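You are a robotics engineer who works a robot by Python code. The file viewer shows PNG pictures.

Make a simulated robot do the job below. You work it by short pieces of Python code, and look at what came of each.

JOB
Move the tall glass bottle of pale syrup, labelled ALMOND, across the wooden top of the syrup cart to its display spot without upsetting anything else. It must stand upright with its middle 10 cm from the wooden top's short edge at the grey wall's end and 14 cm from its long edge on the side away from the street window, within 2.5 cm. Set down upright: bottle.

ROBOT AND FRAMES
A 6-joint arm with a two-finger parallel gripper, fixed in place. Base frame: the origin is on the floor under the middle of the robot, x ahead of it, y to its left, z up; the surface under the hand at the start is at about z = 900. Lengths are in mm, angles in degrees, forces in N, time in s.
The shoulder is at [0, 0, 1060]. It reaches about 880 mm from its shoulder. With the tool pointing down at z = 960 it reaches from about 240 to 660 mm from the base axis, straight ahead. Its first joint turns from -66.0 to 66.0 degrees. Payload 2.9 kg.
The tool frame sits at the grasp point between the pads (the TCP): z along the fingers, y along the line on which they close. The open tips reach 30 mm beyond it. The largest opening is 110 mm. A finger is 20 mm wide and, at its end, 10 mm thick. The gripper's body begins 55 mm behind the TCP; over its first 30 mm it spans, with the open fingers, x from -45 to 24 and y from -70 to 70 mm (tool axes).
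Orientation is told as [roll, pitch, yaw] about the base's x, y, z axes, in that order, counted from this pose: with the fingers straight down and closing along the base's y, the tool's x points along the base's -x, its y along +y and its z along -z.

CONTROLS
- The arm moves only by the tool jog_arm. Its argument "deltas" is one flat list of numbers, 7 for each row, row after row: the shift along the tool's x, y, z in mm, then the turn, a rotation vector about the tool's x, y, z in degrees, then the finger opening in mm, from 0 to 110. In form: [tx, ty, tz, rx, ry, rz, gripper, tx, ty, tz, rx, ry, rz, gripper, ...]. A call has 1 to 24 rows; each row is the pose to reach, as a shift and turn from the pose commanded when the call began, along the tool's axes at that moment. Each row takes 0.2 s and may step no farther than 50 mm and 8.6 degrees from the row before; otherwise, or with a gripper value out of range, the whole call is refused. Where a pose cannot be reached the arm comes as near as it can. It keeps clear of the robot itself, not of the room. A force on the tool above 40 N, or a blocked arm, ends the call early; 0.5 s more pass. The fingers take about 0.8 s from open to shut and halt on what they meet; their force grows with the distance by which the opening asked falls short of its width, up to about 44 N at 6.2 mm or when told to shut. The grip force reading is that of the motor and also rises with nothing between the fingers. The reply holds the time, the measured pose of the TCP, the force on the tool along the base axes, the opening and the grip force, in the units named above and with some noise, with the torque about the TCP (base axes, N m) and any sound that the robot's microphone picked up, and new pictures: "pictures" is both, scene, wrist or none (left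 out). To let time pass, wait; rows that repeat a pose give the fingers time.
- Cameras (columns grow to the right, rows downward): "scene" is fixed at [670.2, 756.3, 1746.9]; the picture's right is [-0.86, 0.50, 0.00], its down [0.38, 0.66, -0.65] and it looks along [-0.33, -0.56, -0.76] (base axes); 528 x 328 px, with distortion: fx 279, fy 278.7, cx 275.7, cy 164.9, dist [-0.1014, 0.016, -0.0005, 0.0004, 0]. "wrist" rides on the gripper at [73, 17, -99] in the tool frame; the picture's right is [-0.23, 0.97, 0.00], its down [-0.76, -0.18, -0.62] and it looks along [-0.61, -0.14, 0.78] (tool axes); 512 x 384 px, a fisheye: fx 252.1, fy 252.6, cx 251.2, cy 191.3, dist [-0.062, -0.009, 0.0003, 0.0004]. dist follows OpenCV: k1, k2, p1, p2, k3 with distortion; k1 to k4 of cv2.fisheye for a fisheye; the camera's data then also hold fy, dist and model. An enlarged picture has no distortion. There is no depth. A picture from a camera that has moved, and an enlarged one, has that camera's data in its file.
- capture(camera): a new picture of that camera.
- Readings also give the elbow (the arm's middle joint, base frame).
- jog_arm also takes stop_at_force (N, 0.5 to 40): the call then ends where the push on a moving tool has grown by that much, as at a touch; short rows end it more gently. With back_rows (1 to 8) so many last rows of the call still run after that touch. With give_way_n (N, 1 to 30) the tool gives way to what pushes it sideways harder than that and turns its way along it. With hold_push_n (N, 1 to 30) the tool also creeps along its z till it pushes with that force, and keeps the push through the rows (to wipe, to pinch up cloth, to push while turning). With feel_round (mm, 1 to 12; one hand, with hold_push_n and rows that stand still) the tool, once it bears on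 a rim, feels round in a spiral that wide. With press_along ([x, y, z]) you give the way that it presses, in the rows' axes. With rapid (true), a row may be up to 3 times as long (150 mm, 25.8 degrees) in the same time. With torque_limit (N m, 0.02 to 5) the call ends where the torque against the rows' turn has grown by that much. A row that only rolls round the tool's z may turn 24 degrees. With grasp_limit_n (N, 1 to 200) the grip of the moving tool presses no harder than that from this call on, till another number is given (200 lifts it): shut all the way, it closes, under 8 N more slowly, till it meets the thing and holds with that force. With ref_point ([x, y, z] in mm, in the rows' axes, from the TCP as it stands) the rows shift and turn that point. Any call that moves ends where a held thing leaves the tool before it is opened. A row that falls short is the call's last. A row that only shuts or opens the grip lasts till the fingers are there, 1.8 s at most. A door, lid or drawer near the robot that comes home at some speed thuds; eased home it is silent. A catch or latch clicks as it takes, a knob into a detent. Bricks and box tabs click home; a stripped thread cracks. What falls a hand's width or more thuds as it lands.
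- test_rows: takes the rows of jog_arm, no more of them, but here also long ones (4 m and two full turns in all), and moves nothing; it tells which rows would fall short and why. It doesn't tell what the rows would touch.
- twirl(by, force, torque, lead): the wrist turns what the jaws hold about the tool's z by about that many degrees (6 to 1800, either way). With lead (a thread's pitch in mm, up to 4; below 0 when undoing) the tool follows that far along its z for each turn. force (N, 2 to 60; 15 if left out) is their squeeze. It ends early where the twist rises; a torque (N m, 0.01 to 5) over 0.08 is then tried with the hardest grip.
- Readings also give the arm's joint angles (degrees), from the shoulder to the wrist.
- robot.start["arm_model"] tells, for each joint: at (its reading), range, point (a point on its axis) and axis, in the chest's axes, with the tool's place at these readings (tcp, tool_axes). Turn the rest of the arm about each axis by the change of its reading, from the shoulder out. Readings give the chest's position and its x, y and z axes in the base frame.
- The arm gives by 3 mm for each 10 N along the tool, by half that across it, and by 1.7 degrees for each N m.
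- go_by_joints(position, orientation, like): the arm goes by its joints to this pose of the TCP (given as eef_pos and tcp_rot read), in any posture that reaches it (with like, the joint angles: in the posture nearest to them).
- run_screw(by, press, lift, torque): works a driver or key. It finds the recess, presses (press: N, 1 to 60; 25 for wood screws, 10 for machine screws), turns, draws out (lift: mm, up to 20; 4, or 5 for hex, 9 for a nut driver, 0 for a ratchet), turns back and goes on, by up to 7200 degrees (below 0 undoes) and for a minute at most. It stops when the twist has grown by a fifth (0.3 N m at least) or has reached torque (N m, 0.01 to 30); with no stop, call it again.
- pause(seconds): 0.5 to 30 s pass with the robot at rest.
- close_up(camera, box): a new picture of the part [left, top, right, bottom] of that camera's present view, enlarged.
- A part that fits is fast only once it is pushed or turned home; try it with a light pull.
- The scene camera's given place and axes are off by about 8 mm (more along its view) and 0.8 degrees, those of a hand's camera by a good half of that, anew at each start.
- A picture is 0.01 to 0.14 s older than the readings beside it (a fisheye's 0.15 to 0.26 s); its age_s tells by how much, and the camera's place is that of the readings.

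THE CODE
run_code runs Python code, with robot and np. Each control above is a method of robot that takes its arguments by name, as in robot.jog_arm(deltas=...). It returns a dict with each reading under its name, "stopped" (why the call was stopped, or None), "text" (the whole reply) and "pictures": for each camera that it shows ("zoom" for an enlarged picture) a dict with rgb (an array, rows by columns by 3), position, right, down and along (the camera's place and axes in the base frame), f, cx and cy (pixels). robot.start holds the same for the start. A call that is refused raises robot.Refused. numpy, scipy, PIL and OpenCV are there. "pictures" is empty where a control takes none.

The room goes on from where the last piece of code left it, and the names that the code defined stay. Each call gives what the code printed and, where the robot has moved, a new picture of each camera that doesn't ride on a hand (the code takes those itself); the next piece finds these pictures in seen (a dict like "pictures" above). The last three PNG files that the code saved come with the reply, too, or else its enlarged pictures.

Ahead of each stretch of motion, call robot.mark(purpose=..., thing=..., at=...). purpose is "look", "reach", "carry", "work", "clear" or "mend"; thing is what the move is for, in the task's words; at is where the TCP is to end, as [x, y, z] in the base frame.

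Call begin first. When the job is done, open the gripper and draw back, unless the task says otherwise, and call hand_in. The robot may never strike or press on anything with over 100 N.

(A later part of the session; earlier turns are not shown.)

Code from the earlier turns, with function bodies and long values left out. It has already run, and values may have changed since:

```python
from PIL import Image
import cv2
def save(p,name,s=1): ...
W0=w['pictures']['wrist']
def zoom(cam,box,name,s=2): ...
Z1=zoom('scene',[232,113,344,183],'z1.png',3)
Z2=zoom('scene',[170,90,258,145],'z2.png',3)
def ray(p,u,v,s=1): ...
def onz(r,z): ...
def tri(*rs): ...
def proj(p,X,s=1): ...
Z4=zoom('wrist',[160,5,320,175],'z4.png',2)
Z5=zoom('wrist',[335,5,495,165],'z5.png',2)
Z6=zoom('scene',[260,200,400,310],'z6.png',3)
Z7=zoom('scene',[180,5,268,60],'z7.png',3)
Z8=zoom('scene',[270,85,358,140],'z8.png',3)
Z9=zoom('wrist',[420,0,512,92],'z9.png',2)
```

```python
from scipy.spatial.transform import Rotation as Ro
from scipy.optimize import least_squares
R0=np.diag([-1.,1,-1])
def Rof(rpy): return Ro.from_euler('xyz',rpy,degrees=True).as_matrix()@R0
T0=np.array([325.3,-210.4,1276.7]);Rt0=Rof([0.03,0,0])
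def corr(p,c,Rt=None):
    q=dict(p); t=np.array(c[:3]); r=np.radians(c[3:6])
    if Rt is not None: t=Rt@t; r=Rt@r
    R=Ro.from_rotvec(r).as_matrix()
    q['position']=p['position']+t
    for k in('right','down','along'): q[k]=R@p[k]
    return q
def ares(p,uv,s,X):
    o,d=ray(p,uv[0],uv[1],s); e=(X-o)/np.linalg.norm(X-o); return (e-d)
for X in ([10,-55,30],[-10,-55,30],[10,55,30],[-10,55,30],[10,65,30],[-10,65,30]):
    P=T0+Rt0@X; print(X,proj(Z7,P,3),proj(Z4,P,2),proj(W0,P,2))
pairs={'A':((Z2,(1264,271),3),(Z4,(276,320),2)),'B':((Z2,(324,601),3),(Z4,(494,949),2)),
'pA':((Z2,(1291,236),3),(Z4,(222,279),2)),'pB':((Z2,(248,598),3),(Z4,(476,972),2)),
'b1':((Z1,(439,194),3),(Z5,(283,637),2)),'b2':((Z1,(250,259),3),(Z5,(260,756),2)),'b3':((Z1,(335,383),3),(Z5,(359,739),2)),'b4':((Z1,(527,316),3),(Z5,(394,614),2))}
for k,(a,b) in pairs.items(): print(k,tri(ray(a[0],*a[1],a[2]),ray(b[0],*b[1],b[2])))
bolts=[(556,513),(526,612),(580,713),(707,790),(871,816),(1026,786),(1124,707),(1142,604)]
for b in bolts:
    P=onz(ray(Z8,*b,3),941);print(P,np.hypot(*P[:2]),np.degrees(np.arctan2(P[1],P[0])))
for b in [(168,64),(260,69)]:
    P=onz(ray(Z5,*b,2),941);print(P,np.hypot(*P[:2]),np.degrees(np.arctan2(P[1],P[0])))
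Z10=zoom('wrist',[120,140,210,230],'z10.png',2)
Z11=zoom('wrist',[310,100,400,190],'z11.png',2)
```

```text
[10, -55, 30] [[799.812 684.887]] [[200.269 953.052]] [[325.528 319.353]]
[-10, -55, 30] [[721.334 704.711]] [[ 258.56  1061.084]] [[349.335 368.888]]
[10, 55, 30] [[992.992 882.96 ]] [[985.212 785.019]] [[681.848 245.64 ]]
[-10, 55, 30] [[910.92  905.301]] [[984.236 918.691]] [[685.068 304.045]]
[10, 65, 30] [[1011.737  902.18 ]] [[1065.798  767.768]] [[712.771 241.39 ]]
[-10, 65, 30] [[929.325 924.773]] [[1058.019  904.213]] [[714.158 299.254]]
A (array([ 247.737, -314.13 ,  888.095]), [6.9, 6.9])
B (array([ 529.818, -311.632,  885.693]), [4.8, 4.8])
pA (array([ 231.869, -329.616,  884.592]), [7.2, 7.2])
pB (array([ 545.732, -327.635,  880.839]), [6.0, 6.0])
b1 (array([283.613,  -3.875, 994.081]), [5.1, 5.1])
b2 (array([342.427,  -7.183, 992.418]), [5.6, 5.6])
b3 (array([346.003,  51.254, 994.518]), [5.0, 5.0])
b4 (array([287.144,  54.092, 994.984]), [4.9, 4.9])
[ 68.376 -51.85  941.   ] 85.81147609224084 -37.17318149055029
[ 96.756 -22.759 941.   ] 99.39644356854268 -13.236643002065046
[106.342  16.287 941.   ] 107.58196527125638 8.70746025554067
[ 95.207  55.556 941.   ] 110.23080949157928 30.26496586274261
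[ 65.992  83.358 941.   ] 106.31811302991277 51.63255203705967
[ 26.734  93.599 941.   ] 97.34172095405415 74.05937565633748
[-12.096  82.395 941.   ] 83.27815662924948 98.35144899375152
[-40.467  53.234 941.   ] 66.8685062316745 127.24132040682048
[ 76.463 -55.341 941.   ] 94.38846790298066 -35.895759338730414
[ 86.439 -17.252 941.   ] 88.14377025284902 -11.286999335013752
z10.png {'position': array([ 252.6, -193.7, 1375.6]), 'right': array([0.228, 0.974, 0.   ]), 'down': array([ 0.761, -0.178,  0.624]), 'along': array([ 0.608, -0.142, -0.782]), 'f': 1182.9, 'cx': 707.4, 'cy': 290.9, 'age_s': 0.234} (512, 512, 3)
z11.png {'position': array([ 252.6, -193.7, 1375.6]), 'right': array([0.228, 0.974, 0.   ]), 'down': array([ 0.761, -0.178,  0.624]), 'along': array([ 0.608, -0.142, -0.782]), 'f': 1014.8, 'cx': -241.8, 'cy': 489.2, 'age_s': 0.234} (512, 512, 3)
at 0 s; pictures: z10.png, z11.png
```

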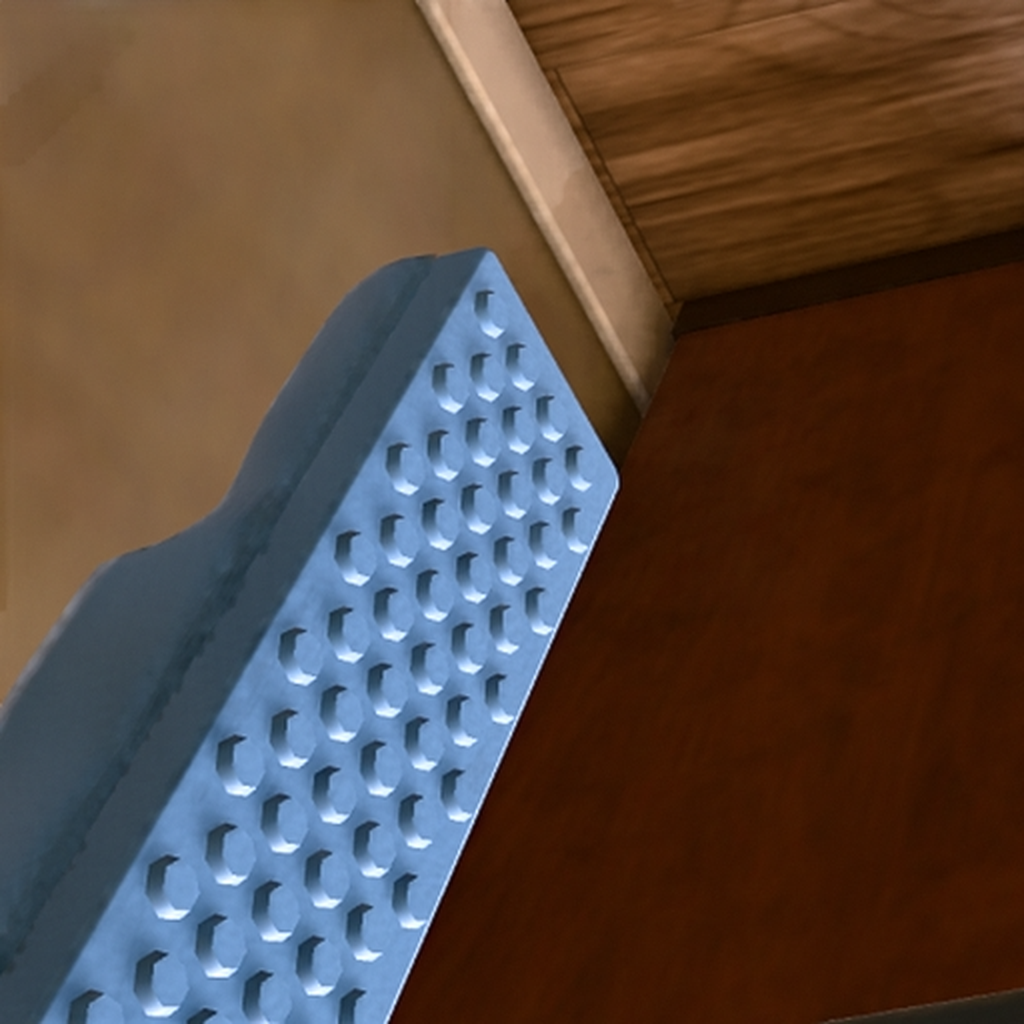

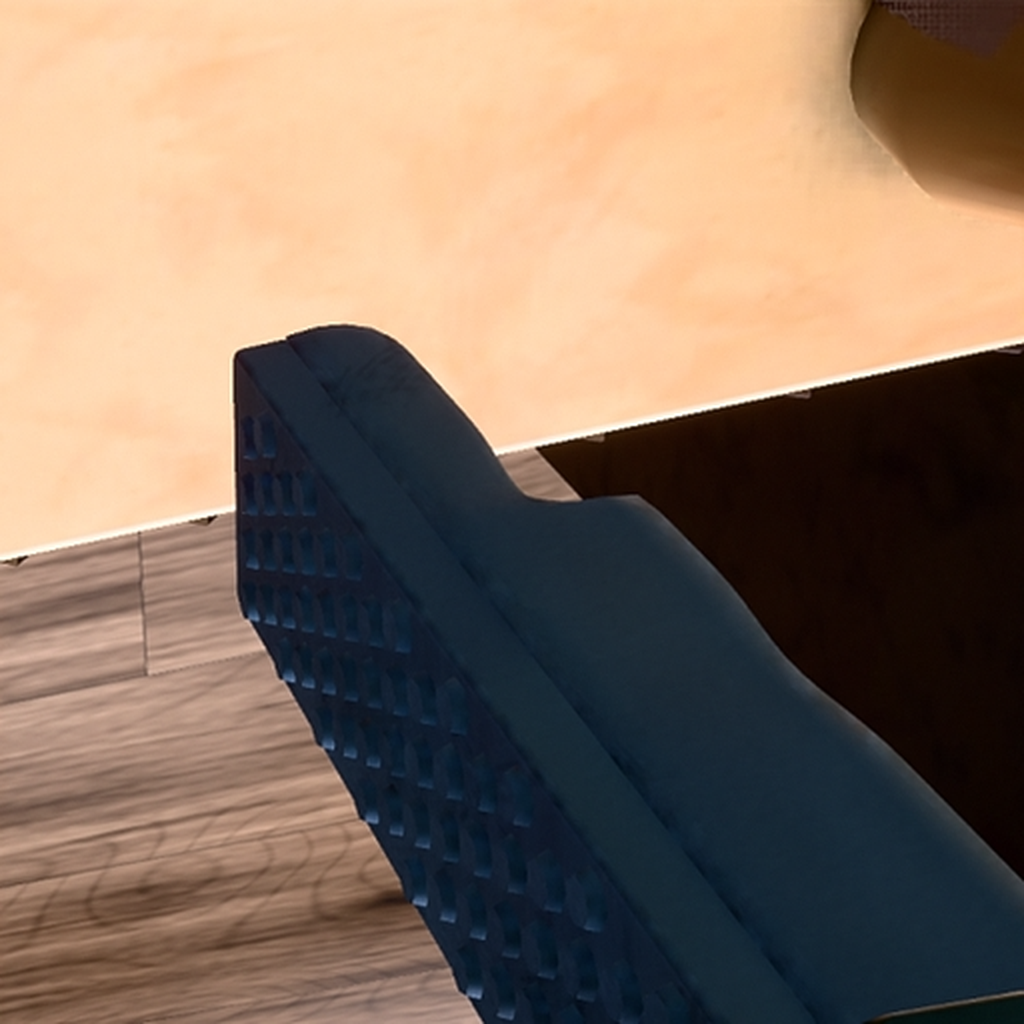

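```python
names=list(pairs)
X0=np.concatenate([tri(ray(a[0],*a[1],a[2]),ray(b[0],*b[1],b[2]))[0] for a,b in pairs.values()])
def resid(v,verbose=False):
    cs,cw=v[:6],v[6:12]; rb,zb,ph=v[12:15]; P=v[15:].reshape(-1,3)
    r=[cs[:3]/6,cs[3:]/0.6,cw[:3]/3,cw[3:]/0.4]
    sg=0.001
    for k,X in zip(names,P):
        a,b=pairs[k]
        r+= [ares(corr(a[0],cs),a[1],a[2],X)/sg, ares(corr(b[0],cw,Rt0),b[1],b[2],X)/(1.5*sg)]
    for X,uv,w in (([10,-55,30],(748,699),1),([-10,-55,30],(673,718),1),([10,65,30],(965,914),.5),([-10,65,30],(886,935),.5)):
        r.append(w*ares(corr(Z7,cs),uv,3,T0+Rt0@X)/sg)
    for X,p,uv in (([10,-55,30],Z10,(488,245)),([-10,-55,30],Z10,(621,481)),([10,55,30],Z11,(233,352)),([-10,55,30],Z11,(238,610))):
        r.append(ares(corr(p,cw,Rt0),uv,2,T0+Rt0@X)/0.004)
    B=lambda i:np.array([rb*np.cos(np.radians(ph+30*i)),rb*np.sin(np.radians(ph+30*i)),zb])
    for i,b in enumerate(bolts): r.append(ares(corr(Z8,cs),b,3,B(i))/sg)
    for i,b in enumerate([(168,64),(260,69)]): r.append(ares(corr(Z5,cw,Rt0),b,2,B(i))/(2*sg))
    r.append([(P[0,2]-P[1,2])/1,(P[2,2]-P[3,2])/1]); r.append((P[4:8,2]-P[4:8,2].mean())/1)
    return np.concatenate(r)
sol=least_squares(resid,np.concatenate([np.zeros(12),[80,930,-45],X0]))
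v=sol.x;print(sol.cost,v[:6],v[6:12],v[12:15])
for k,X in zip(names,v[15:].reshape(-1,3)):print(k,X)
print(np.round(sol.fun,1))
```

```text
178.09689795944445 [-17.018  -1.819  -3.627   0.317   1.224   0.799] [-6.458  6.802 -5.219  2.139  2.475 -1.225] [ 78.978 938.679 -54.497]
A [ 228.997 -328.022  881.157]
B [ 513.704 -315.052  881.195]
pA [ 212.354 -345.448  876.115]
pB [ 529.311 -330.557  876.081]
b1 [264.88   -9.466 992.203]
b2 [323.053 -12.631 991.058]
b3 [325.601  44.867 991.44 ]
b4 [267.23   47.681 992.222]
[-2.8 -0.3 -0.6  0.5  2.   1.3 -2.2  2.3 -1.7  5.3  6.2 -3.1 -0.9  0.3
  0.   0.5 -0.2  0.   0.9 -0.5  0.5 -0.5  0.3 -0.4 -1.1  0.5 -0.1  0.6
 -0.3  0.  -0.  -0.   0.   0.   0.   0.  -0.3  0.5 -0.3  0.2 -0.3 -0.1
 -1.4  0.1  0.6  0.8 -0.   0.1 -0.7  0.1  0.2  0.4 -0.   0.  -0.1  0.4
 -0.3  0.  -0.2 -0.1 -0.9  0.1  0.4 -0.  -0.3  0.7  1.  -0.1 -0.5  1.5
 -0.3 -0.4 -3.3  1.7 -2.5 -2.   0.5 -1.5  2.8  1.1  1.4  3.6  0.4  2.1
  3.3 -1.  -1.5  1.6  0.2 -1.4 -0.1  1.3 -1.1 -1.3  1.4 -0.3 -1.7  1.2
  0.3 -1.  -0.1  0.9  0.3 -1.5  1.   2.  -2.7  0.6 -8.6  0.3  4.1  3.8
 -4.4 -3.2 -0.   0.   0.5 -0.7 -0.3  0.5]
at 0 s; pictures: none, as the robot has not moved
```

```python
import inspect
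def resid(v):
    cs,cw=v[:6],v[6:12]; rb,zb,ph=v[12:15]; P=v[15:].reshape(-1,3)
    r=[cs[:3]/6,cs[3:]/0.6,cw[:3]/3,cw[3:]/0.4]
    sg=0.001
    for k,X in zip(names,P):
        a,b=pairs[k]
        r+= [ares(corr(a[0],cs),a[1],a[2],X)/sg, ares(corr(b[0],cw,Rt0),b[1],b[2],X)/(1.5*sg)]
    for X,uv,w in (([10,-55,30],(748,699),1),([-10,-55,30],(673,718),1),([10,65,30],(965,914),.5),([-10,65,30],(886,935),.5)):
        r.append(w*ares(corr(Z7,cs),uv,3,T0+Rt0@X)/sg)
    for X,p,uv in (([10,-55,30],Z10,(488,245)),([-10,-55,30],Z10,(621,481)),([10,55,30],Z11,(233,352)),([-10,55,30],Z11,(238,610))):
        r.append(ares(corr(p,cw,Rt0),uv,2,T0+Rt0@X)/0.004)
    B=lambda i:np.array([rb*np.cos(np.radians(ph+30*i)),rb*np.sin(np.radians(ph+30*i)),zb])
    for i,b in enumerate(bolts): r.append(ares(corr(Z8,cs),b,3,B(i))/sg)
    for i,b in enumerate([(168,64),(260,69)]): r.append(ares(corr(Z5,cw,Rt0),b,2,B(i+1))/(2*sg))
    r.append([(P[0,2]-P[1,2])/1,(P[2,2]-P[3,2])/1]); r.append((P[4:8,2]-P[4:8,2].mean())/1)
    return np.concatenate(r)
sol=least_squares(resid,np.concatenate([np.zeros(12),[80,930,-60],X0]))
v=sol.x;print(sol.cost,v[:6],v[6:12],v[12:15])
sd=np.sqrt(np.diag(np.linalg.inv(sol.jac.T@sol.jac)))
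for k,X,s in zip(names,v[15:].reshape(-1,3),sd[15:].reshape(-1,3)):print(k,X,s)
cs,cw=v[:6],v[6:12]
zt=v[17]
C=lambda p:corr(p,cs); Wc=lambda p:corr(p,cw,Rt0)
print('far corners',onz(ray(C(Z6),1056,430,3),zt),onz(ray(C(Z6),436,838,3),zt))
print('edge',onz(ray(Wc(Z4),1023,88,2),zt),onz(ray(Wc(Z5),520,477,2),zt),onz(ray(Wc(Z5),1023,315,2),zt),onz(ray(C(Z1),1053,983,3),zt))
# bottle
print('base front',onz(ray(C(Z1),755,927,3),zt))
for z in (1170,1180,1190,1200): print('cap',onz(ray(C(Z8),326,551,3),z))
```

```text
5.489730614643502 [ 1.499 -0.143 -0.231 -0.072  0.073 -0.703] [-0.418  2.808 -2.699 -0.394 -0.39   0.204] [ 80.775 918.306 -59.879]
A [ 245.062 -302.757  899.053] [1.419 1.963 2.565]
B [ 522.698 -301.205  899.232] [2.02  2.584 2.464]
pA [ 229.208 -318.059  894.855] [1.489 2.046 2.635]
pB [ 537.609 -316.379  894.892] [2.103 2.722 2.525]
b1 [282.421   2.825 999.885] [1.02  1.144 1.99 ]
b2 [340.599  -1.048 999.55 ] [1.128 1.284 1.942]
b3 [ 344.992   57.562 1000.513] [1.198 1.432 1.995]
b4 [ 286.424   60.986 1000.331] [1.104 1.287 2.041]
far corners [241.748 583.583 899.053] [520.286 584.336 899.053]
edge [244.871 -34.081 899.053] [244.104 185.844 899.053] [241.715 432.023 899.053] [242.495 268.031 899.053]
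base front [301.895 210.186 899.053]
cap [ 274.915  168.63  1170.   ]
cap [ 281.796  178.818 1180.   ]
cap [ 288.677  189.006 1190.   ]
cap [ 295.557  199.195 1200.   ]
at 0 s; pictures: none, as the robot has not moved
```

```python
def axd(r,c):
    o,d=r; n=np.array([-d[1],d[0]]);n/=np.linalg.norm(n)
    t=((np.array(c)-o[:2])@d[:2])/(d[:2]@d[:2])
    return float((o[:2]-c)@n), float(o[2]+t*d[2])
sil=[(C(Z1),(622,560),3),(C(Z1),(624,780),3),(C(Z1),(916,520),3),(C(Z1),(895,780),3),(Wc(Z9),(400,806),2),(Wc(Z9),(560,795),2),(Wc(Z9),(500,573),2),(Wc(Z9),(700,513),2)]
s=least_squares(lambda q:[abs(axd(ray(p,*uv,sc),q[:2])[0])-q[2] for p,uv,sc in sil],[281,179,37]);print(s.x,s.fun)
bc=s.x[:2]
print('cap centre',axd(ray(C(Z8),326,551,3),bc))
for uv in [(241,555),(411,555),(243,630),(406,630),(245,670),(397,670),(238,780),(394,780),(231,875),(394,885)]:
    print(uv,np.round(axd(ray(C(Z8),*uv,3),bc),1))
print('tall vase mouth',tri(ray(C(Z2),1159,841,3),ray(Wc(Z5),505,930,2)))
print('small vase mouth',tri(ray(C(Z1),366,588,3),ray(Wc(Z5),640,796,2)))
v1=tri(ray(C(Z2),1159,841,3),ray(Wc(Z5),505,930,2))[0];v2=tri(ray(C(Z1),366,588,3),ray(Wc(Z5),640,796,2))[0]
print(axd(ray(C(Z1),222,800,3),v1[:2]),axd(ray(C(Z1),146,330,3),v1[:2]),axd(ray(C(Z1),512,915,3),v2[:2]),axd(ray(C(Z1),478,585,3),v2[:2]))
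```

```text
[285.119 183.79   37.452] [ 0.155 -0.491 -0.205  0.03   0.371 -0.039  0.834 -0.656]
cap centre (0.02871321293085069, 1184.8639140701584)
(241, 555) [  15.3 1183.5]
(411, 555) [ -15.2 1184.9]
(243, 630) [  14.5 1166.1]
(406, 630) [ -15.1 1167.6]
(245, 670) [  14.  1156.6]
(397, 670) [ -13.9 1158. ]
(238, 780) [  14.7 1129.7]
(394, 780) [ -14.6 1131.2]
(231, 875) [  15.6 1105.4]
(394, 885) [ -15.8 1104.5]
tall vase mouth (array([ 441.949,   99.91 , 1100.005]), [0.9, 0.9])
small vase mouth (array([ 397.208,  179.798, 1060.918]), [0.8, 0.8])
(-30.206681348668802, 920.3681325061717) (-25.56515014675887, 1098.360000264151) (-31.59798723698226, 931.6991286626923) (-26.04987534087419, 1060.3571734253555)
at 0 s; pictures: none, as the robot has not moved
```

```python
from scipy.interpolate import splprep,splev
cmd=np.array([325.2,-210.4,1277.0])
def rows(pts,g):
    g=np.broadcast_to(g,len(pts))
    return [float(x) for P,gi in zip(pts,g) for x in list(R0.T@(np.array(P)-cmd))+[0,0,0,gi]]
def bez(ctrl,n):
    ctrl=np.array(ctrl,float);t=np.linspace(0,1,400);from math import comb
    m=len(ctrl)-1
    B=sum(comb(m,i)*((1-t)**(m-i)*t**i)[:,None]*ctrl[i] for i in range(m+1))
    L=np.r_[0,np.cumsum(np.linalg.norm(np.diff(B,axis=0),axis=1))]
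    s=(1-np.cos(np.pi*np.arange(1,n+1)/n))/2*L[-1]
    return np.stack([np.interp(s,L,B[:,k]) for k in range(3)],1)
t=robot.test_rows(deltas=rows([[285,184,1240],[285,184,1145],[285,184,1290],[300,30,1290],[385,-202,1270],[385,-202,1145]],70))
print(t['text'])
```

```text
every row is in reach
at 0 s; pictures: scene
```

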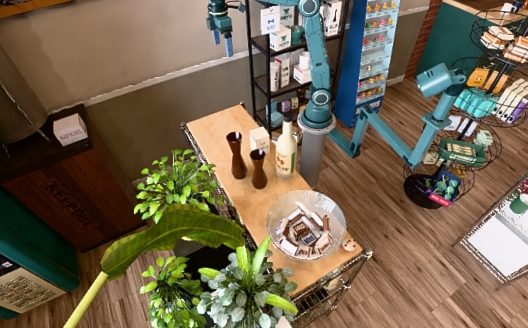

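```python
def go(pts,g,**k):
    global cmd
    r=robot.jog_arm(deltas=rows(pts,g),**k)
    cmd=np.array(pts[-1],float) if not r['stopped'] else np.array(r['eef_pos'],float)
    print(r['text']); return r
robot.mark(purpose='reach',thing='ALMOND syrup bottle',at=[285,184,1145])
pts=bez([cmd,[310,0,1280],[285,184,1285],[285,184,1232]],14)
print(np.linalg.norm(np.diff(np.vstack([cmd,pts]),axis=0),axis=1))
r1=go(pts,np.linspace(108,70,14),pictures='none')
W1=robot.capture(camera='wrist')['pictures']['wrist'];save(W1,'w1.png',2)
Z12=zoom('wrist',[170,50,330,210],'z12.png',2)
Z13=zoom('scene',[232,80,344,150],'z13.png',3)
```

```text
[ 5.172 15.256 24.575 32.662 39.111 43.598 45.9   45.899 43.595 39.1
 32.626 24.436 15.012  5.159]
t: 3.3
eef_pos: [285.6, 185.0, 1231.4]
tcp_rot: [-0.1, 0.0, -0.2]
force: [-0.1, 0.1, 0.8]
moment: [0.01, 0.0, 0.01]
finger_gap: 69.8
grip_force: 0.3
joint angles: [-32.9, -0.5, 0.0, 94.9, 0.4, 85.6, 32.7]
elbow: [21.5, 15.0, 1426.9]
joints allow a turn about the tool's z of: [140.0, -210.0]
chest position: [-0.9, 0.1, 1061.2]
chest axes: [[1.0, 0.0, 0.0], [0.0, 1.0, 0.0], [0.0, 0.0, 1.0]]
z12.png {'position': array([ 212.1,  200.6, 1329.9]), 'right': array([ 0.229,  0.973, -0.002]), 'down': array([ 0.762, -0.178,  0.622]), 'along': array([ 0.606, -0.144, -0.783]), 'f': 665.6, 'cx': 260.1, 'cy': 456.3, 'age_s': 0.228} (512, 512, 3)
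z13.png {'position': array([ 670.2,  756.3, 1746.9]), 'right': array([-0.865,  0.502,  0.   ]), 'down': array([ 0.381,  0.657, -0.651]), 'along': array([-0.327, -0.563, -0.759]), 'f': 1283.6, 'cx': 206.1, 'cy': 396.9, 'age_s': 0.047} (328, 528, 3)
at 3 s; pictures: scene, w1.png, z12.png, z13.png
```

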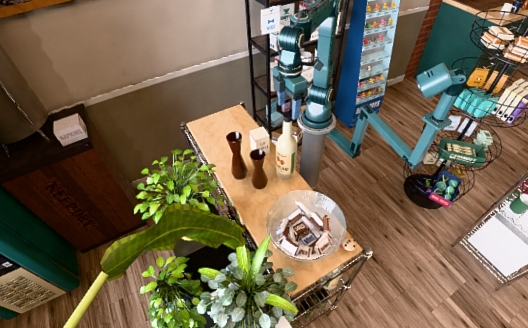

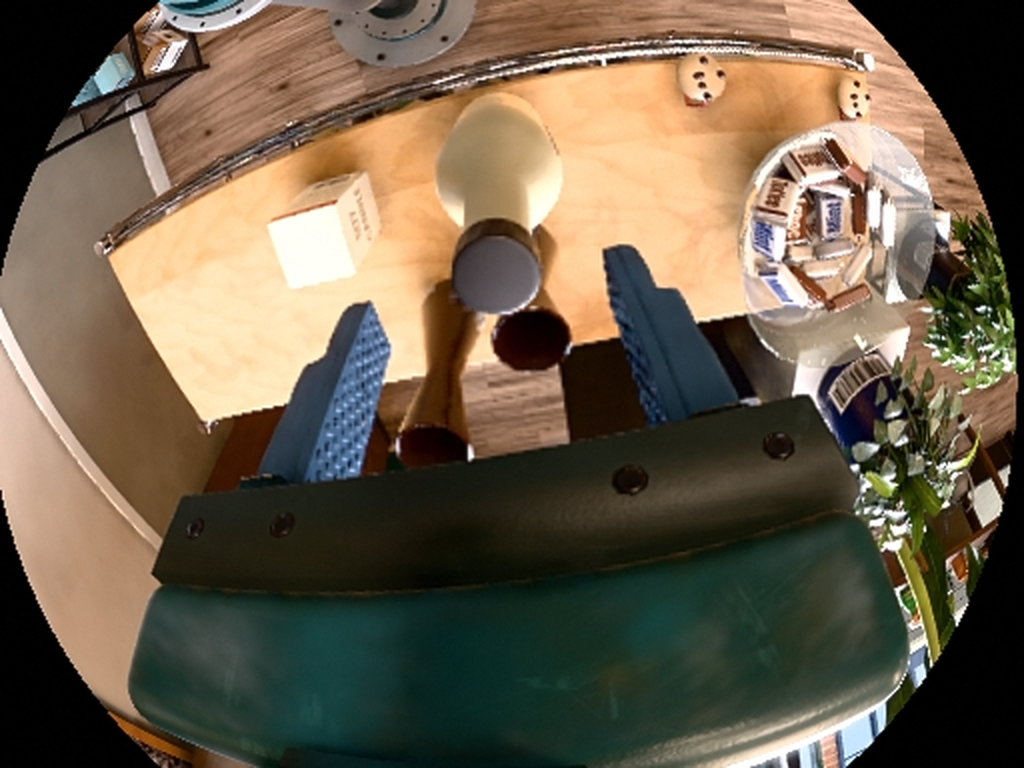

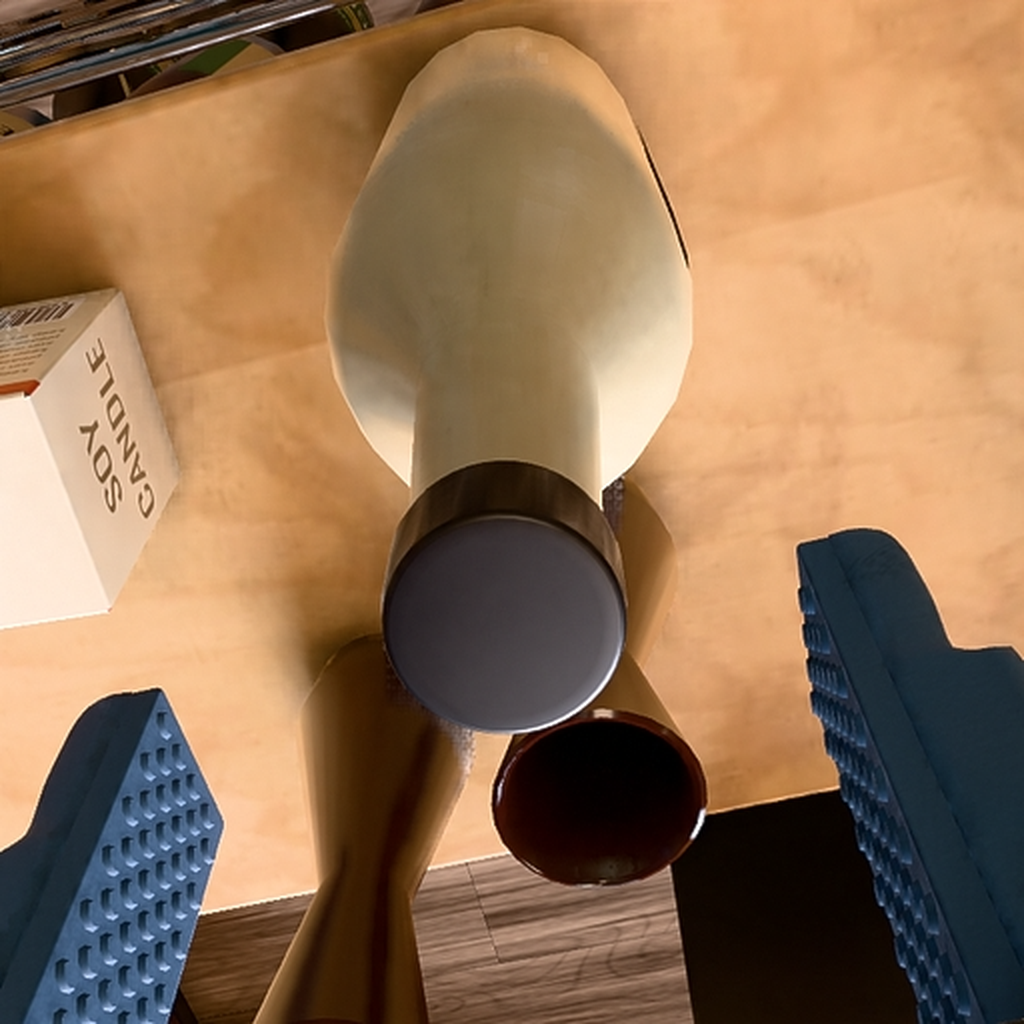

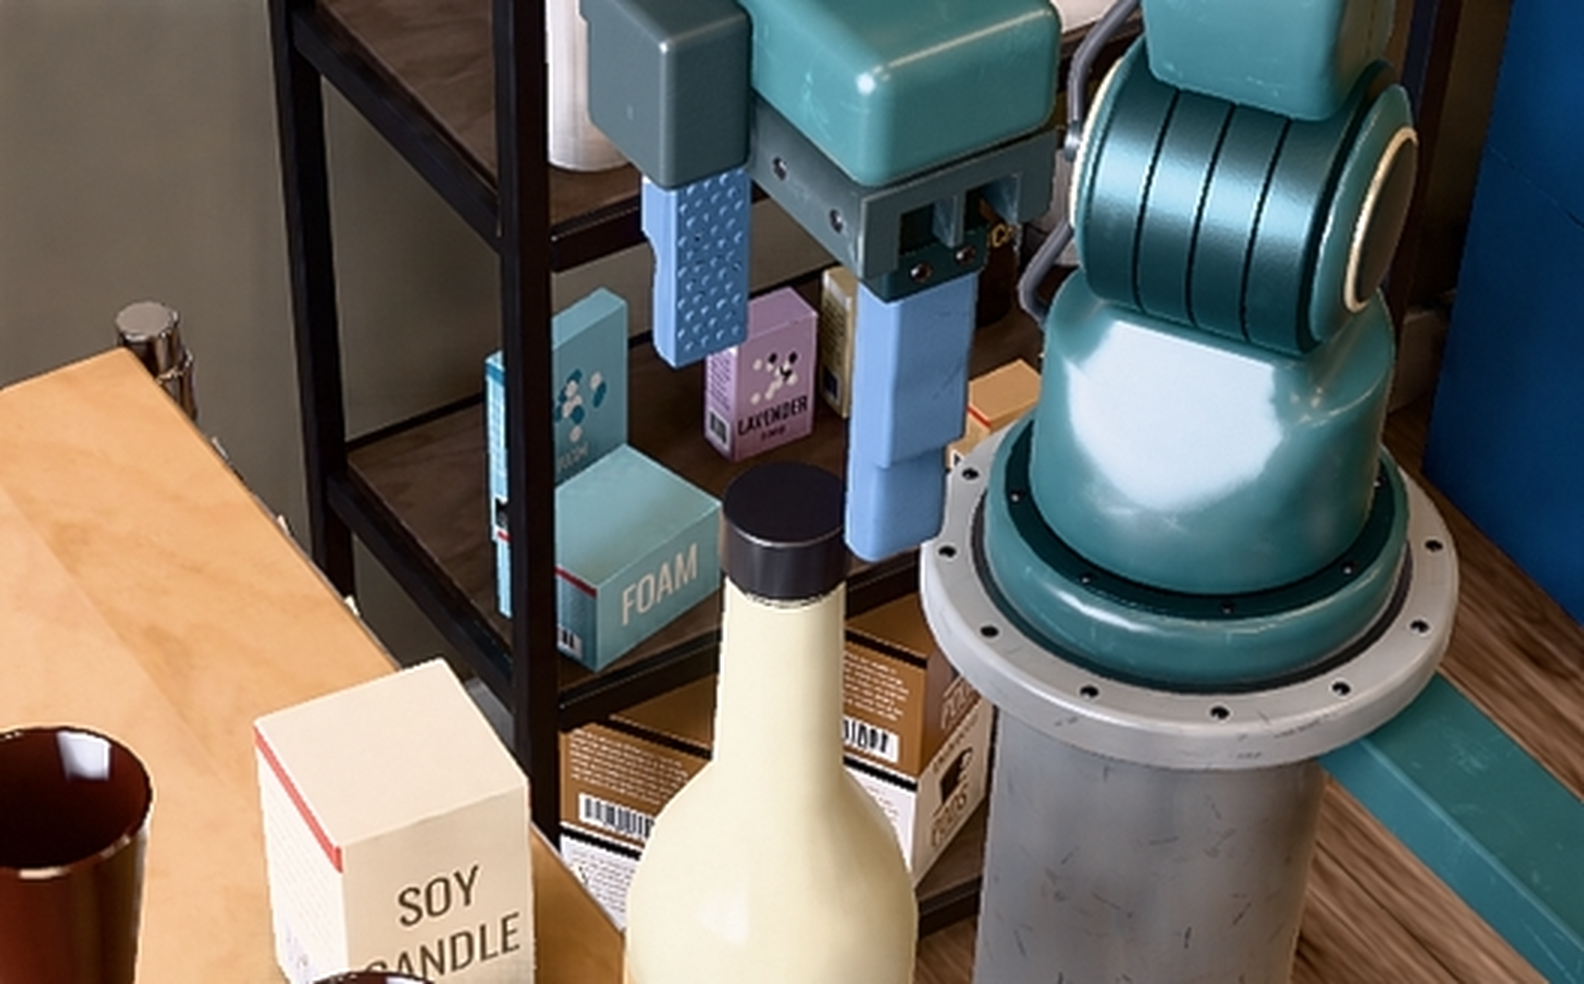

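```python
print(tri(ray(Wc(Z12),505,621,2),ray(C(Z13),787,503,3)))
T1=np.array(r1['eef_pos']);Rt1=Rof(r1['tcp_rot'])
for X in ([10,-35,30],[-10,-35,30],[10,35,30],[-10,35,30]):
    P=T1+Rt1@X;print(X,proj(Wc(Z12),P,2),proj(C(Z13),P,3),proj(Wc(Z12),cmd+R0@X,2),proj(C(Z13),cmd+R0@X,3))
print(onz(ray(Wc(W1),109,255,2),900),onz(ray(Wc(W1),204,423,2),900),onz(ray(Wc(Z12),0,140,2),900),onz(ray(Wc(Z12),460,0,2),900))
```

```text
(array([ 284.65 ,  184.429, 1184.638]), [1.2, 1.2])
[10, -35, 30] [[177.9   692.436]] [[747.284 352.557]] [[166.977 693.001]] [[746.836 347.725]]
[-10, -35, 30] [[242.064 835.057]] [[672.816 380.027]] [[232.754 835.979]] [[672.548 375.312]]
[10, 35, 30] [[808.701 553.628]] [[915.504 521.954]] [[799.596 551.969]] [[915.935 516.037]]
[-10, 35, 30] [[825.849 716.587]] [[838.892 552.048]] [[818.201 715.825]] [[839.527 546.252]]
[ 244.741 -291.789  900.   ] [ 521.491 -295.004  900.   ] [242.533  47.227 900.   ] [241.222 182.619 900.   ]
at 3 s; pictures: none, as the robot has not moved
```

```python
G=np.array([284.6,184.2,1145.])
pts=list(bez([cmd,G],6))+[G,G,G]
r2=go(pts,[70,66,62,58,54,50,0,0,0],pictures='none')
W2=robot.capture(camera='wrist')['pictures']['wrist'];save(W2,'w2.png',2)
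Z14=zoom('scene',[222,100,354,183],'z14.png',3)
```

```text
t: 6.4
eef_pos: [284.7, 184.0, 1143.9]
tcp_rot: [-0.1, 0.0, -0.1]
force: [0.0, 1.2, -0.3]
mean force: [-0.16, 1.23, 0.13]
moment: [0.0, -0.01, 0.01]
finger_gap: 30.3
grip_force: 44.0
joint angles: [-32.9, 1.1, 0.0, 109.2, 0.1, 69.7, 33.0]
elbow: [31.1, 18.0, 1427.0]
joints allow a turn about the tool's z of: [140.0, -200.0]
chest position: [-0.9, 0.1, 1061.2]
chest axes: [[1.0, 0.0, 0.0], [0.0, 1.0, 0.0], [0.0, 0.0, 1.0]]
z14.png {'position': array([ 670.2,  756.3, 1746.9]), 'right': array([-0.865,  0.502,  0.   ]), 'down': array([ 0.381,  0.657, -0.651]), 'along': array([-0.327, -0.563, -0.759]), 'f': 1089.0, 'cx': 214.9, 'cy': 256.8, 'age_s': 0.018} (328, 528, 3)
at 6 s; pictures: scene, w2.png, z14.png
```

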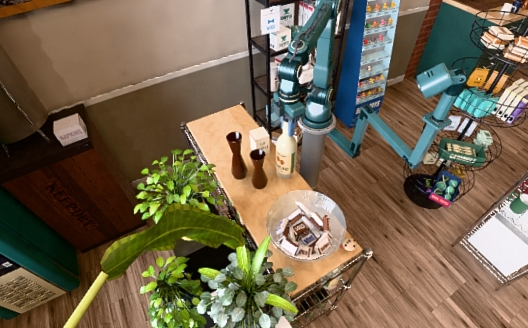

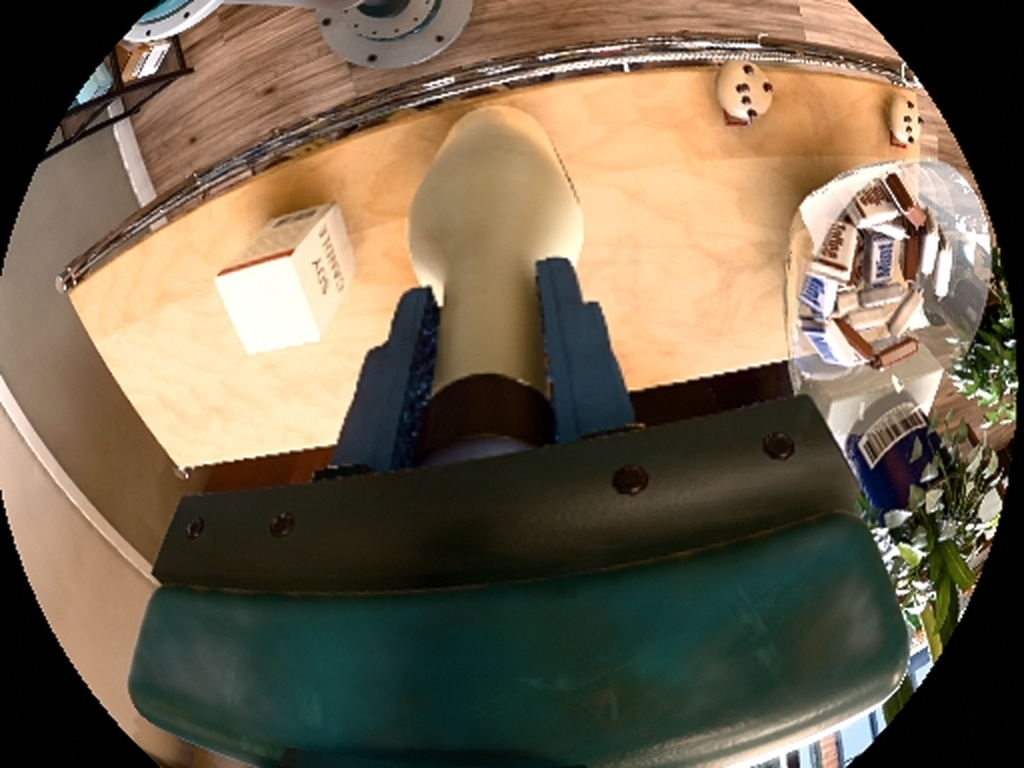

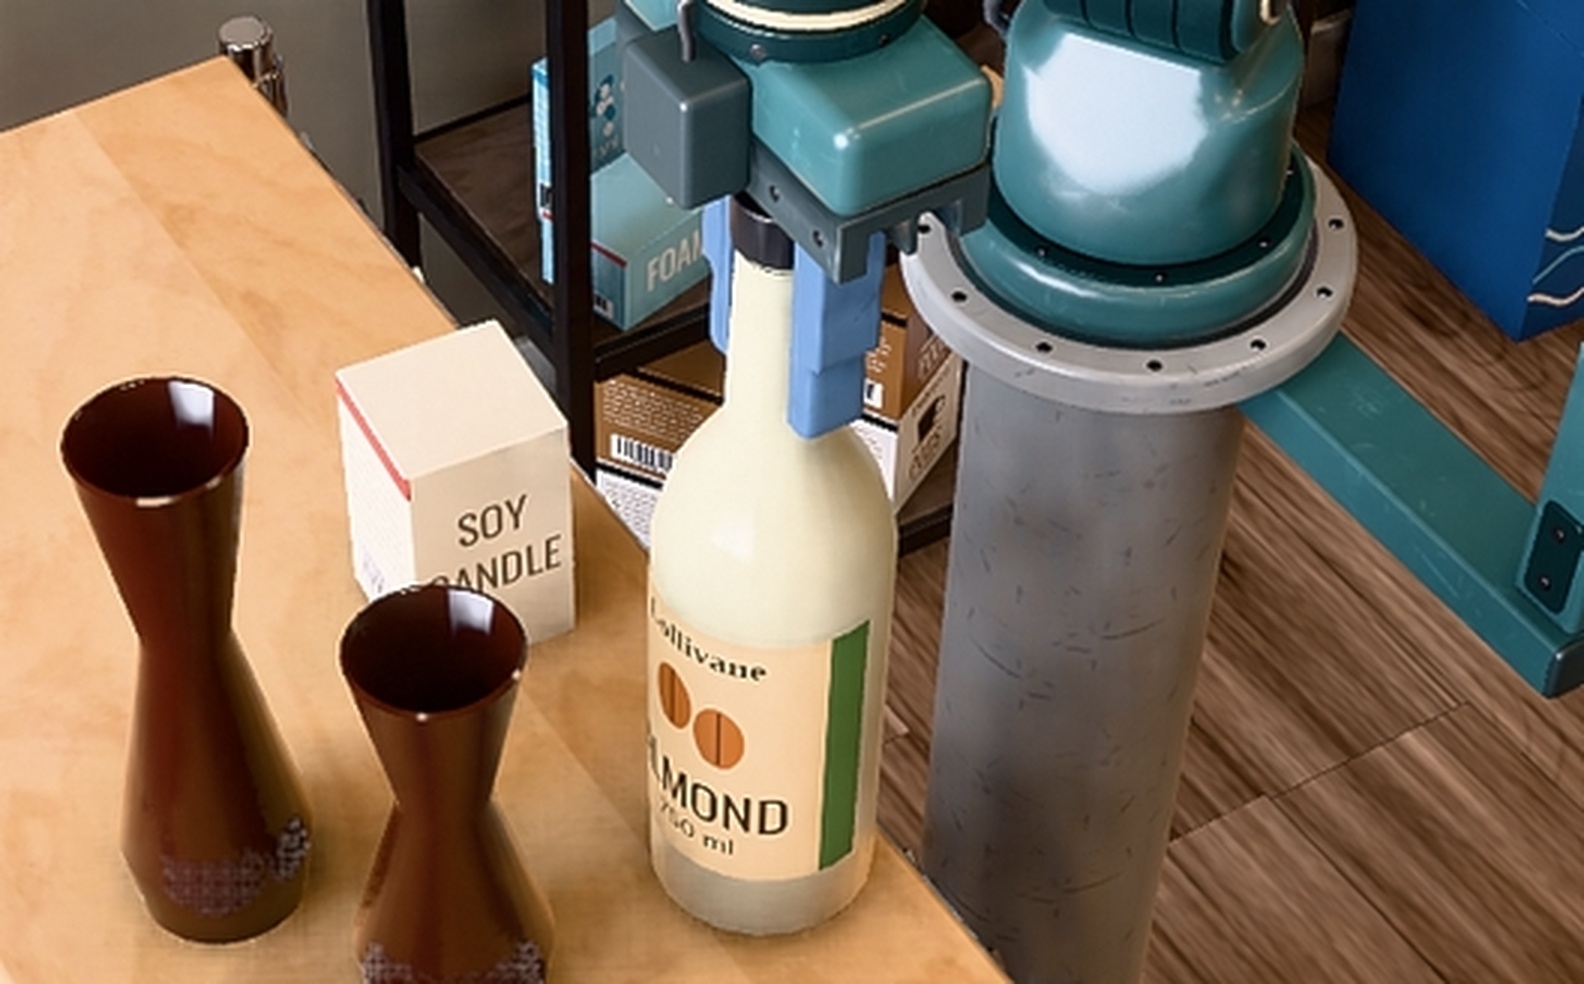

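```python
robot.mark(purpose='carry',thing='ALMOND syrup bottle',at=[384,-202,1145])
r3=go([G+[0,0,z] for z in (6,18,32,40)],0,pictures='none')
W3=robot.capture(camera='wrist')['pictures']['wrist']
Image.fromarray(np.hstack([W2['rgb'][30:260,160:340],W3['rgb'][30:260,160:340]]).astype(np.uint8)).resize((1440,920),Image.LANCZOS).save('cmp.png')
Z15=zoom('scene',[222,100,354,183],'z15.png',3)
```

```text
t: 8.3
eef_pos: [286.6, 184.2, 1183.7]
tcp_rot: [-0.1, 0.1, -0.1]
force: [0.4, 0.0, -13.2]
moment: [0.01, 0.0, 0.0]
finger_gap: 30.3
grip_force: 44.2
joint angles: [-32.8, 0.0, 0.0, 103.0, 0.1, 77.1, 32.9]
elbow: [24.6, 15.9, 1427.3]
joints allow a turn about the tool's z of: [140.0, -200.0]
chest position: [-0.8, 0.2, 1061.2]
chest axes: [[1.0, 0.0, -0.0001], [0.0, 1.0, -0.0001], [0.0001, 0.0001, 1.0]]
z15.png {'position': array([ 670.2,  756.3, 1746.9]), 'right': array([-0.865,  0.502,  0.   ]), 'down': array([ 0.381,  0.657, -0.651]), 'along': array([-0.327, -0.563, -0.759]), 'f': 1089.0, 'cx': 214.9, 'cy': 256.8, 'age_s': 0.048} (328, 528, 3)
at 8 s; pictures: scene, cmp.png, z15.png
```

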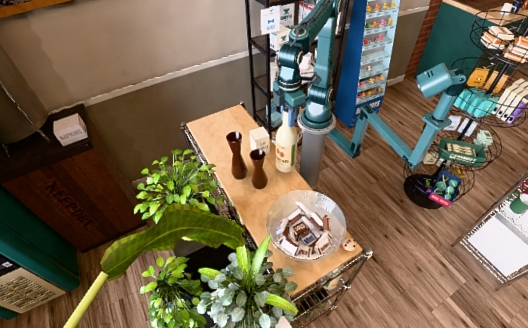

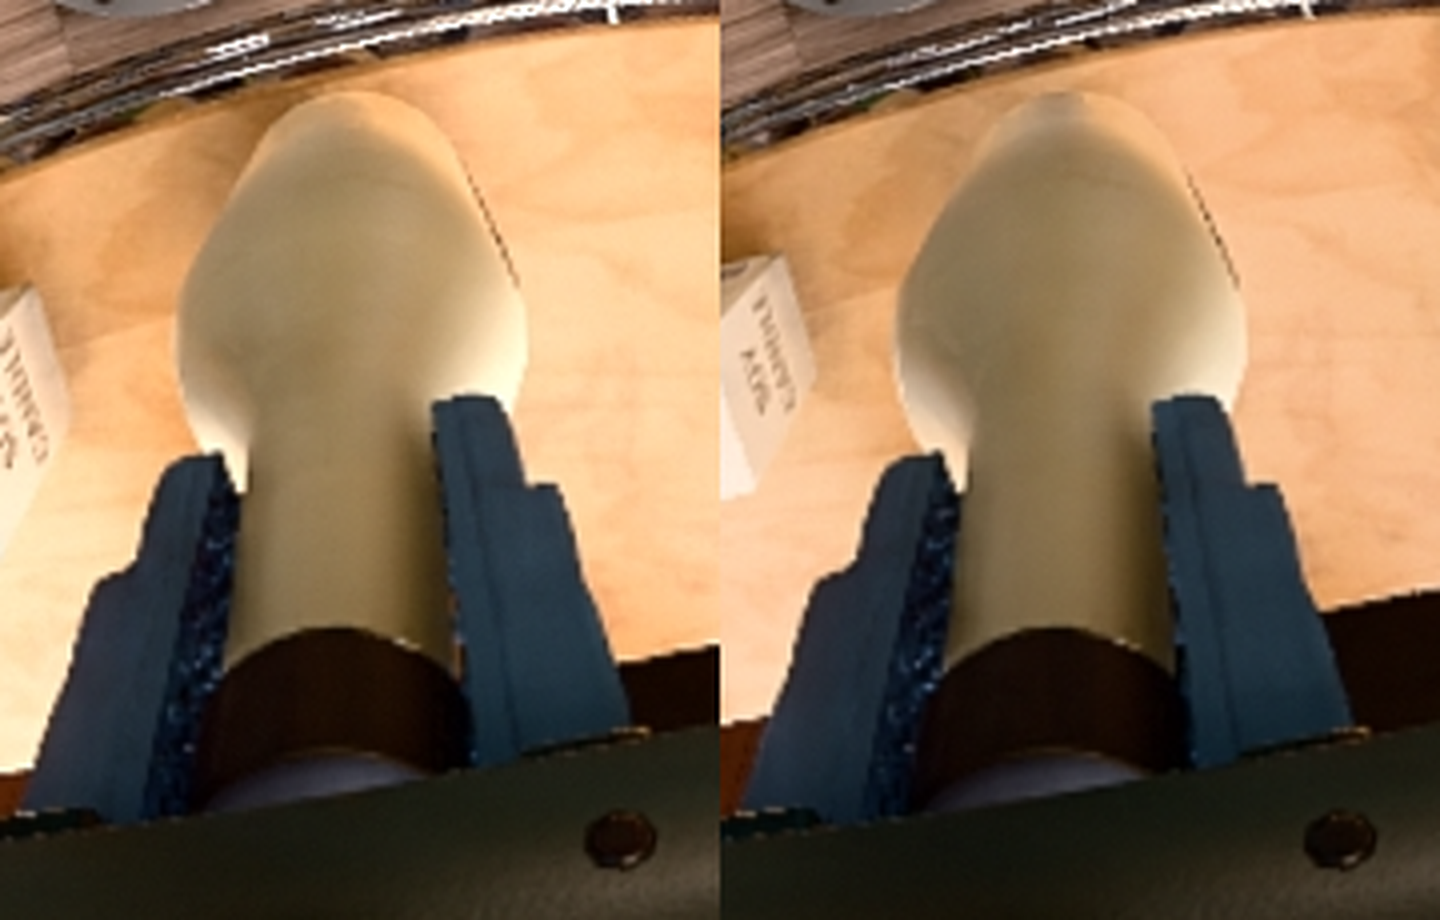

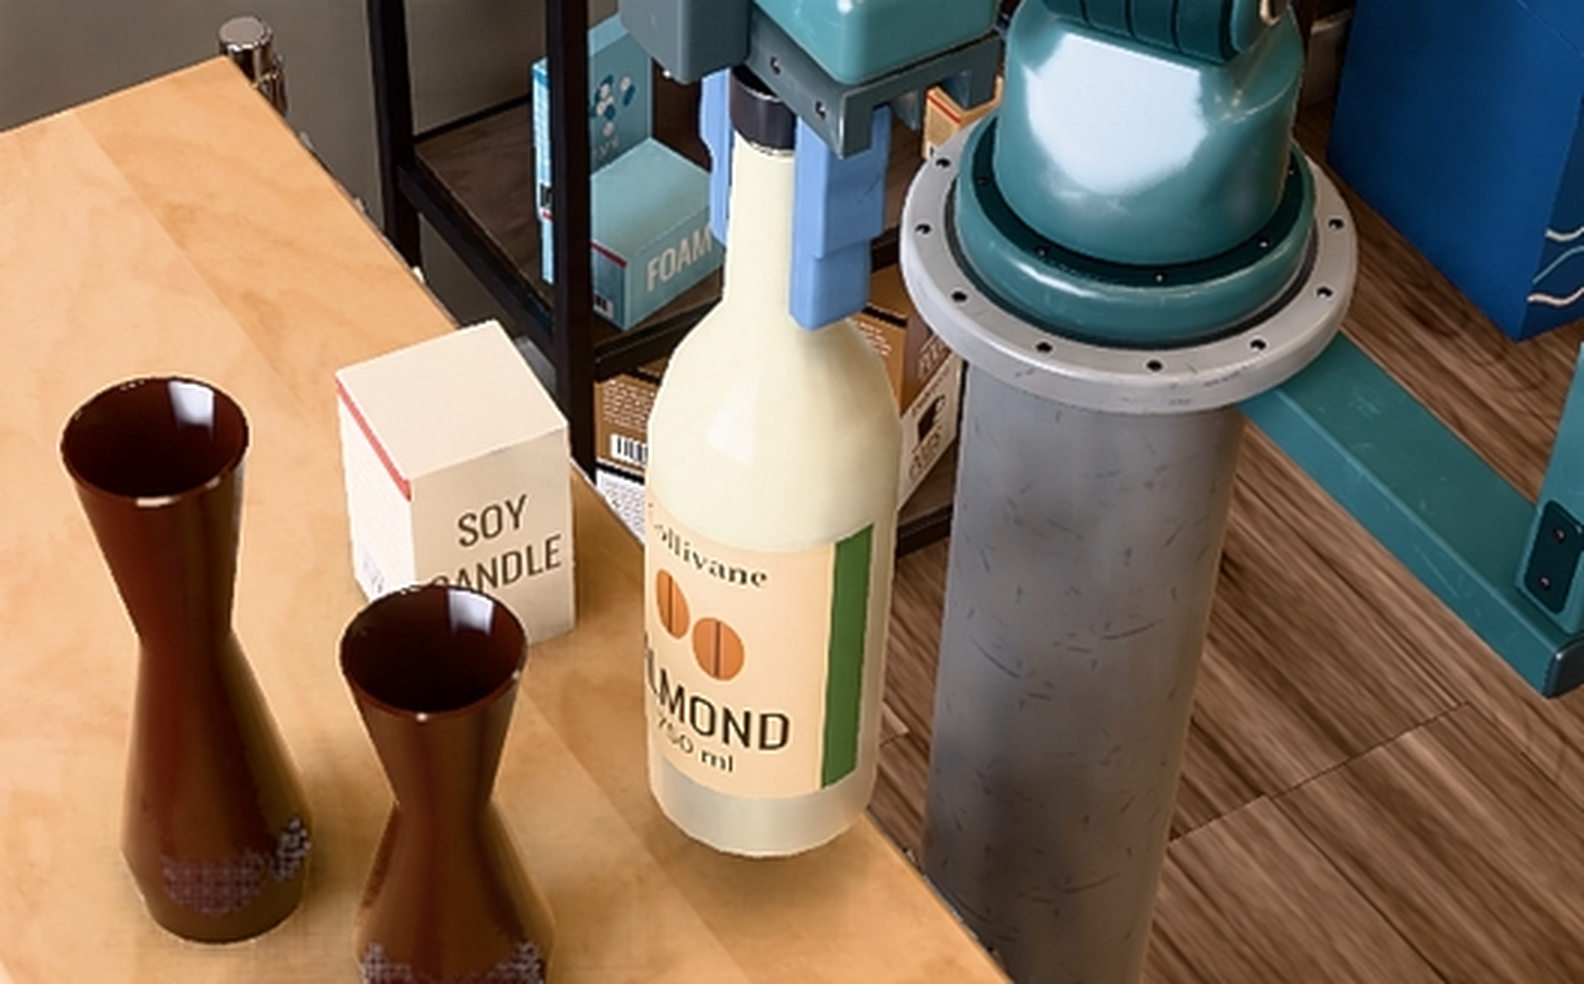

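```python
E=np.array([383.5,-201,1160.])
ctrl=[cmd,[284,184,1300],[280,170,1310],[300,0,1310],[375,-190,1320],[383.5,-201,1260],E]
d=bez(ctrl,200)
bx=np.maximum(0,np.maximum(282-d[:,0],d[:,0]-345));by=np.maximum(0,np.maximum(-2-d[:,1],d[:,1]-62))
cb=np.hypot(np.maximum(0,np.hypot(bx,by)-38),np.maximum(0,d[:,2]-246-1000)).min()
cv=[(np.linalg.norm(d[:,:2]-q[:2],axis=1)-38-32).min() for q in (v1,v2)]
pts=bez(ctrl,22)
print(cb,cv,d[:,2].max(),np.linalg.norm(np.diff(np.vstack([cmd,pts]),axis=0),axis=1).max())
if cb>30 and min(cv)>35:
    r4=go(pts,0,pictures='none')
    W4=robot.capture(camera='wrist')['pictures']['wrist'];save(W4,'w4.png',2)
    Z16=zoom('scene',[160,70,288,150],'z16.png',3)
    Z17=zoom('wrist',[120,0,300,180],'z17.png',2)
```

```text
49.44430134224146 [np.float64(73.15473953121531), np.float64(42.694655434208585)] 1302.845888834824 39.66538511231596
t: 13.1
eef_pos: [384.1, -200.9, 1158.4]
tcp_rot: [-0.1, 0.1, -0.2]
force: [-0.5, -0.2, -13.7]
moment: [-0.07, 0.03, 0.0]
finger_gap: 30.3
grip_force: 43.9
joint angles: [27.5, 15.1, 0.0, 88.9, 0.5, 76.1, -27.9]
elbow: [114.1, -57.6, 1408.5]
joints allow a turn about the tool's z of: [200.0, -140.0]
chest position: [-0.8, -0.0, 1061.2]
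chest axes: [[1.0, 0.0, -0.0001], [0.0, 1.0, 0.0001], [0.0001, -0.0001, 1.0]]
z16.png {'position': array([ 670.2,  756.3, 1746.9]), 'right': array([-0.865,  0.502,  0.   ]), 'down': array([ 0.381,  0.657, -0.651]), 'along': array([-0.327, -0.563, -0.759]), 'f': 1104.3, 'cx': 475.3, 'cy': 387.3, 'age_s': 0.04} (328, 528, 3)
z17.png {'position': array([ 311.1, -184. , 1257.5]), 'right': array([ 0.23 ,  0.973, -0.   ]), 'down': array([ 0.762, -0.18 ,  0.622]), 'along': array([ 0.606, -0.143, -0.783]), 'f': 426.5, 'cx': 381.9, 'cy': 531.1, 'age_s': 0.22} (512, 512, 3)
at 13 s; pictures: scene, w4.png, z16.png, z17.png
```

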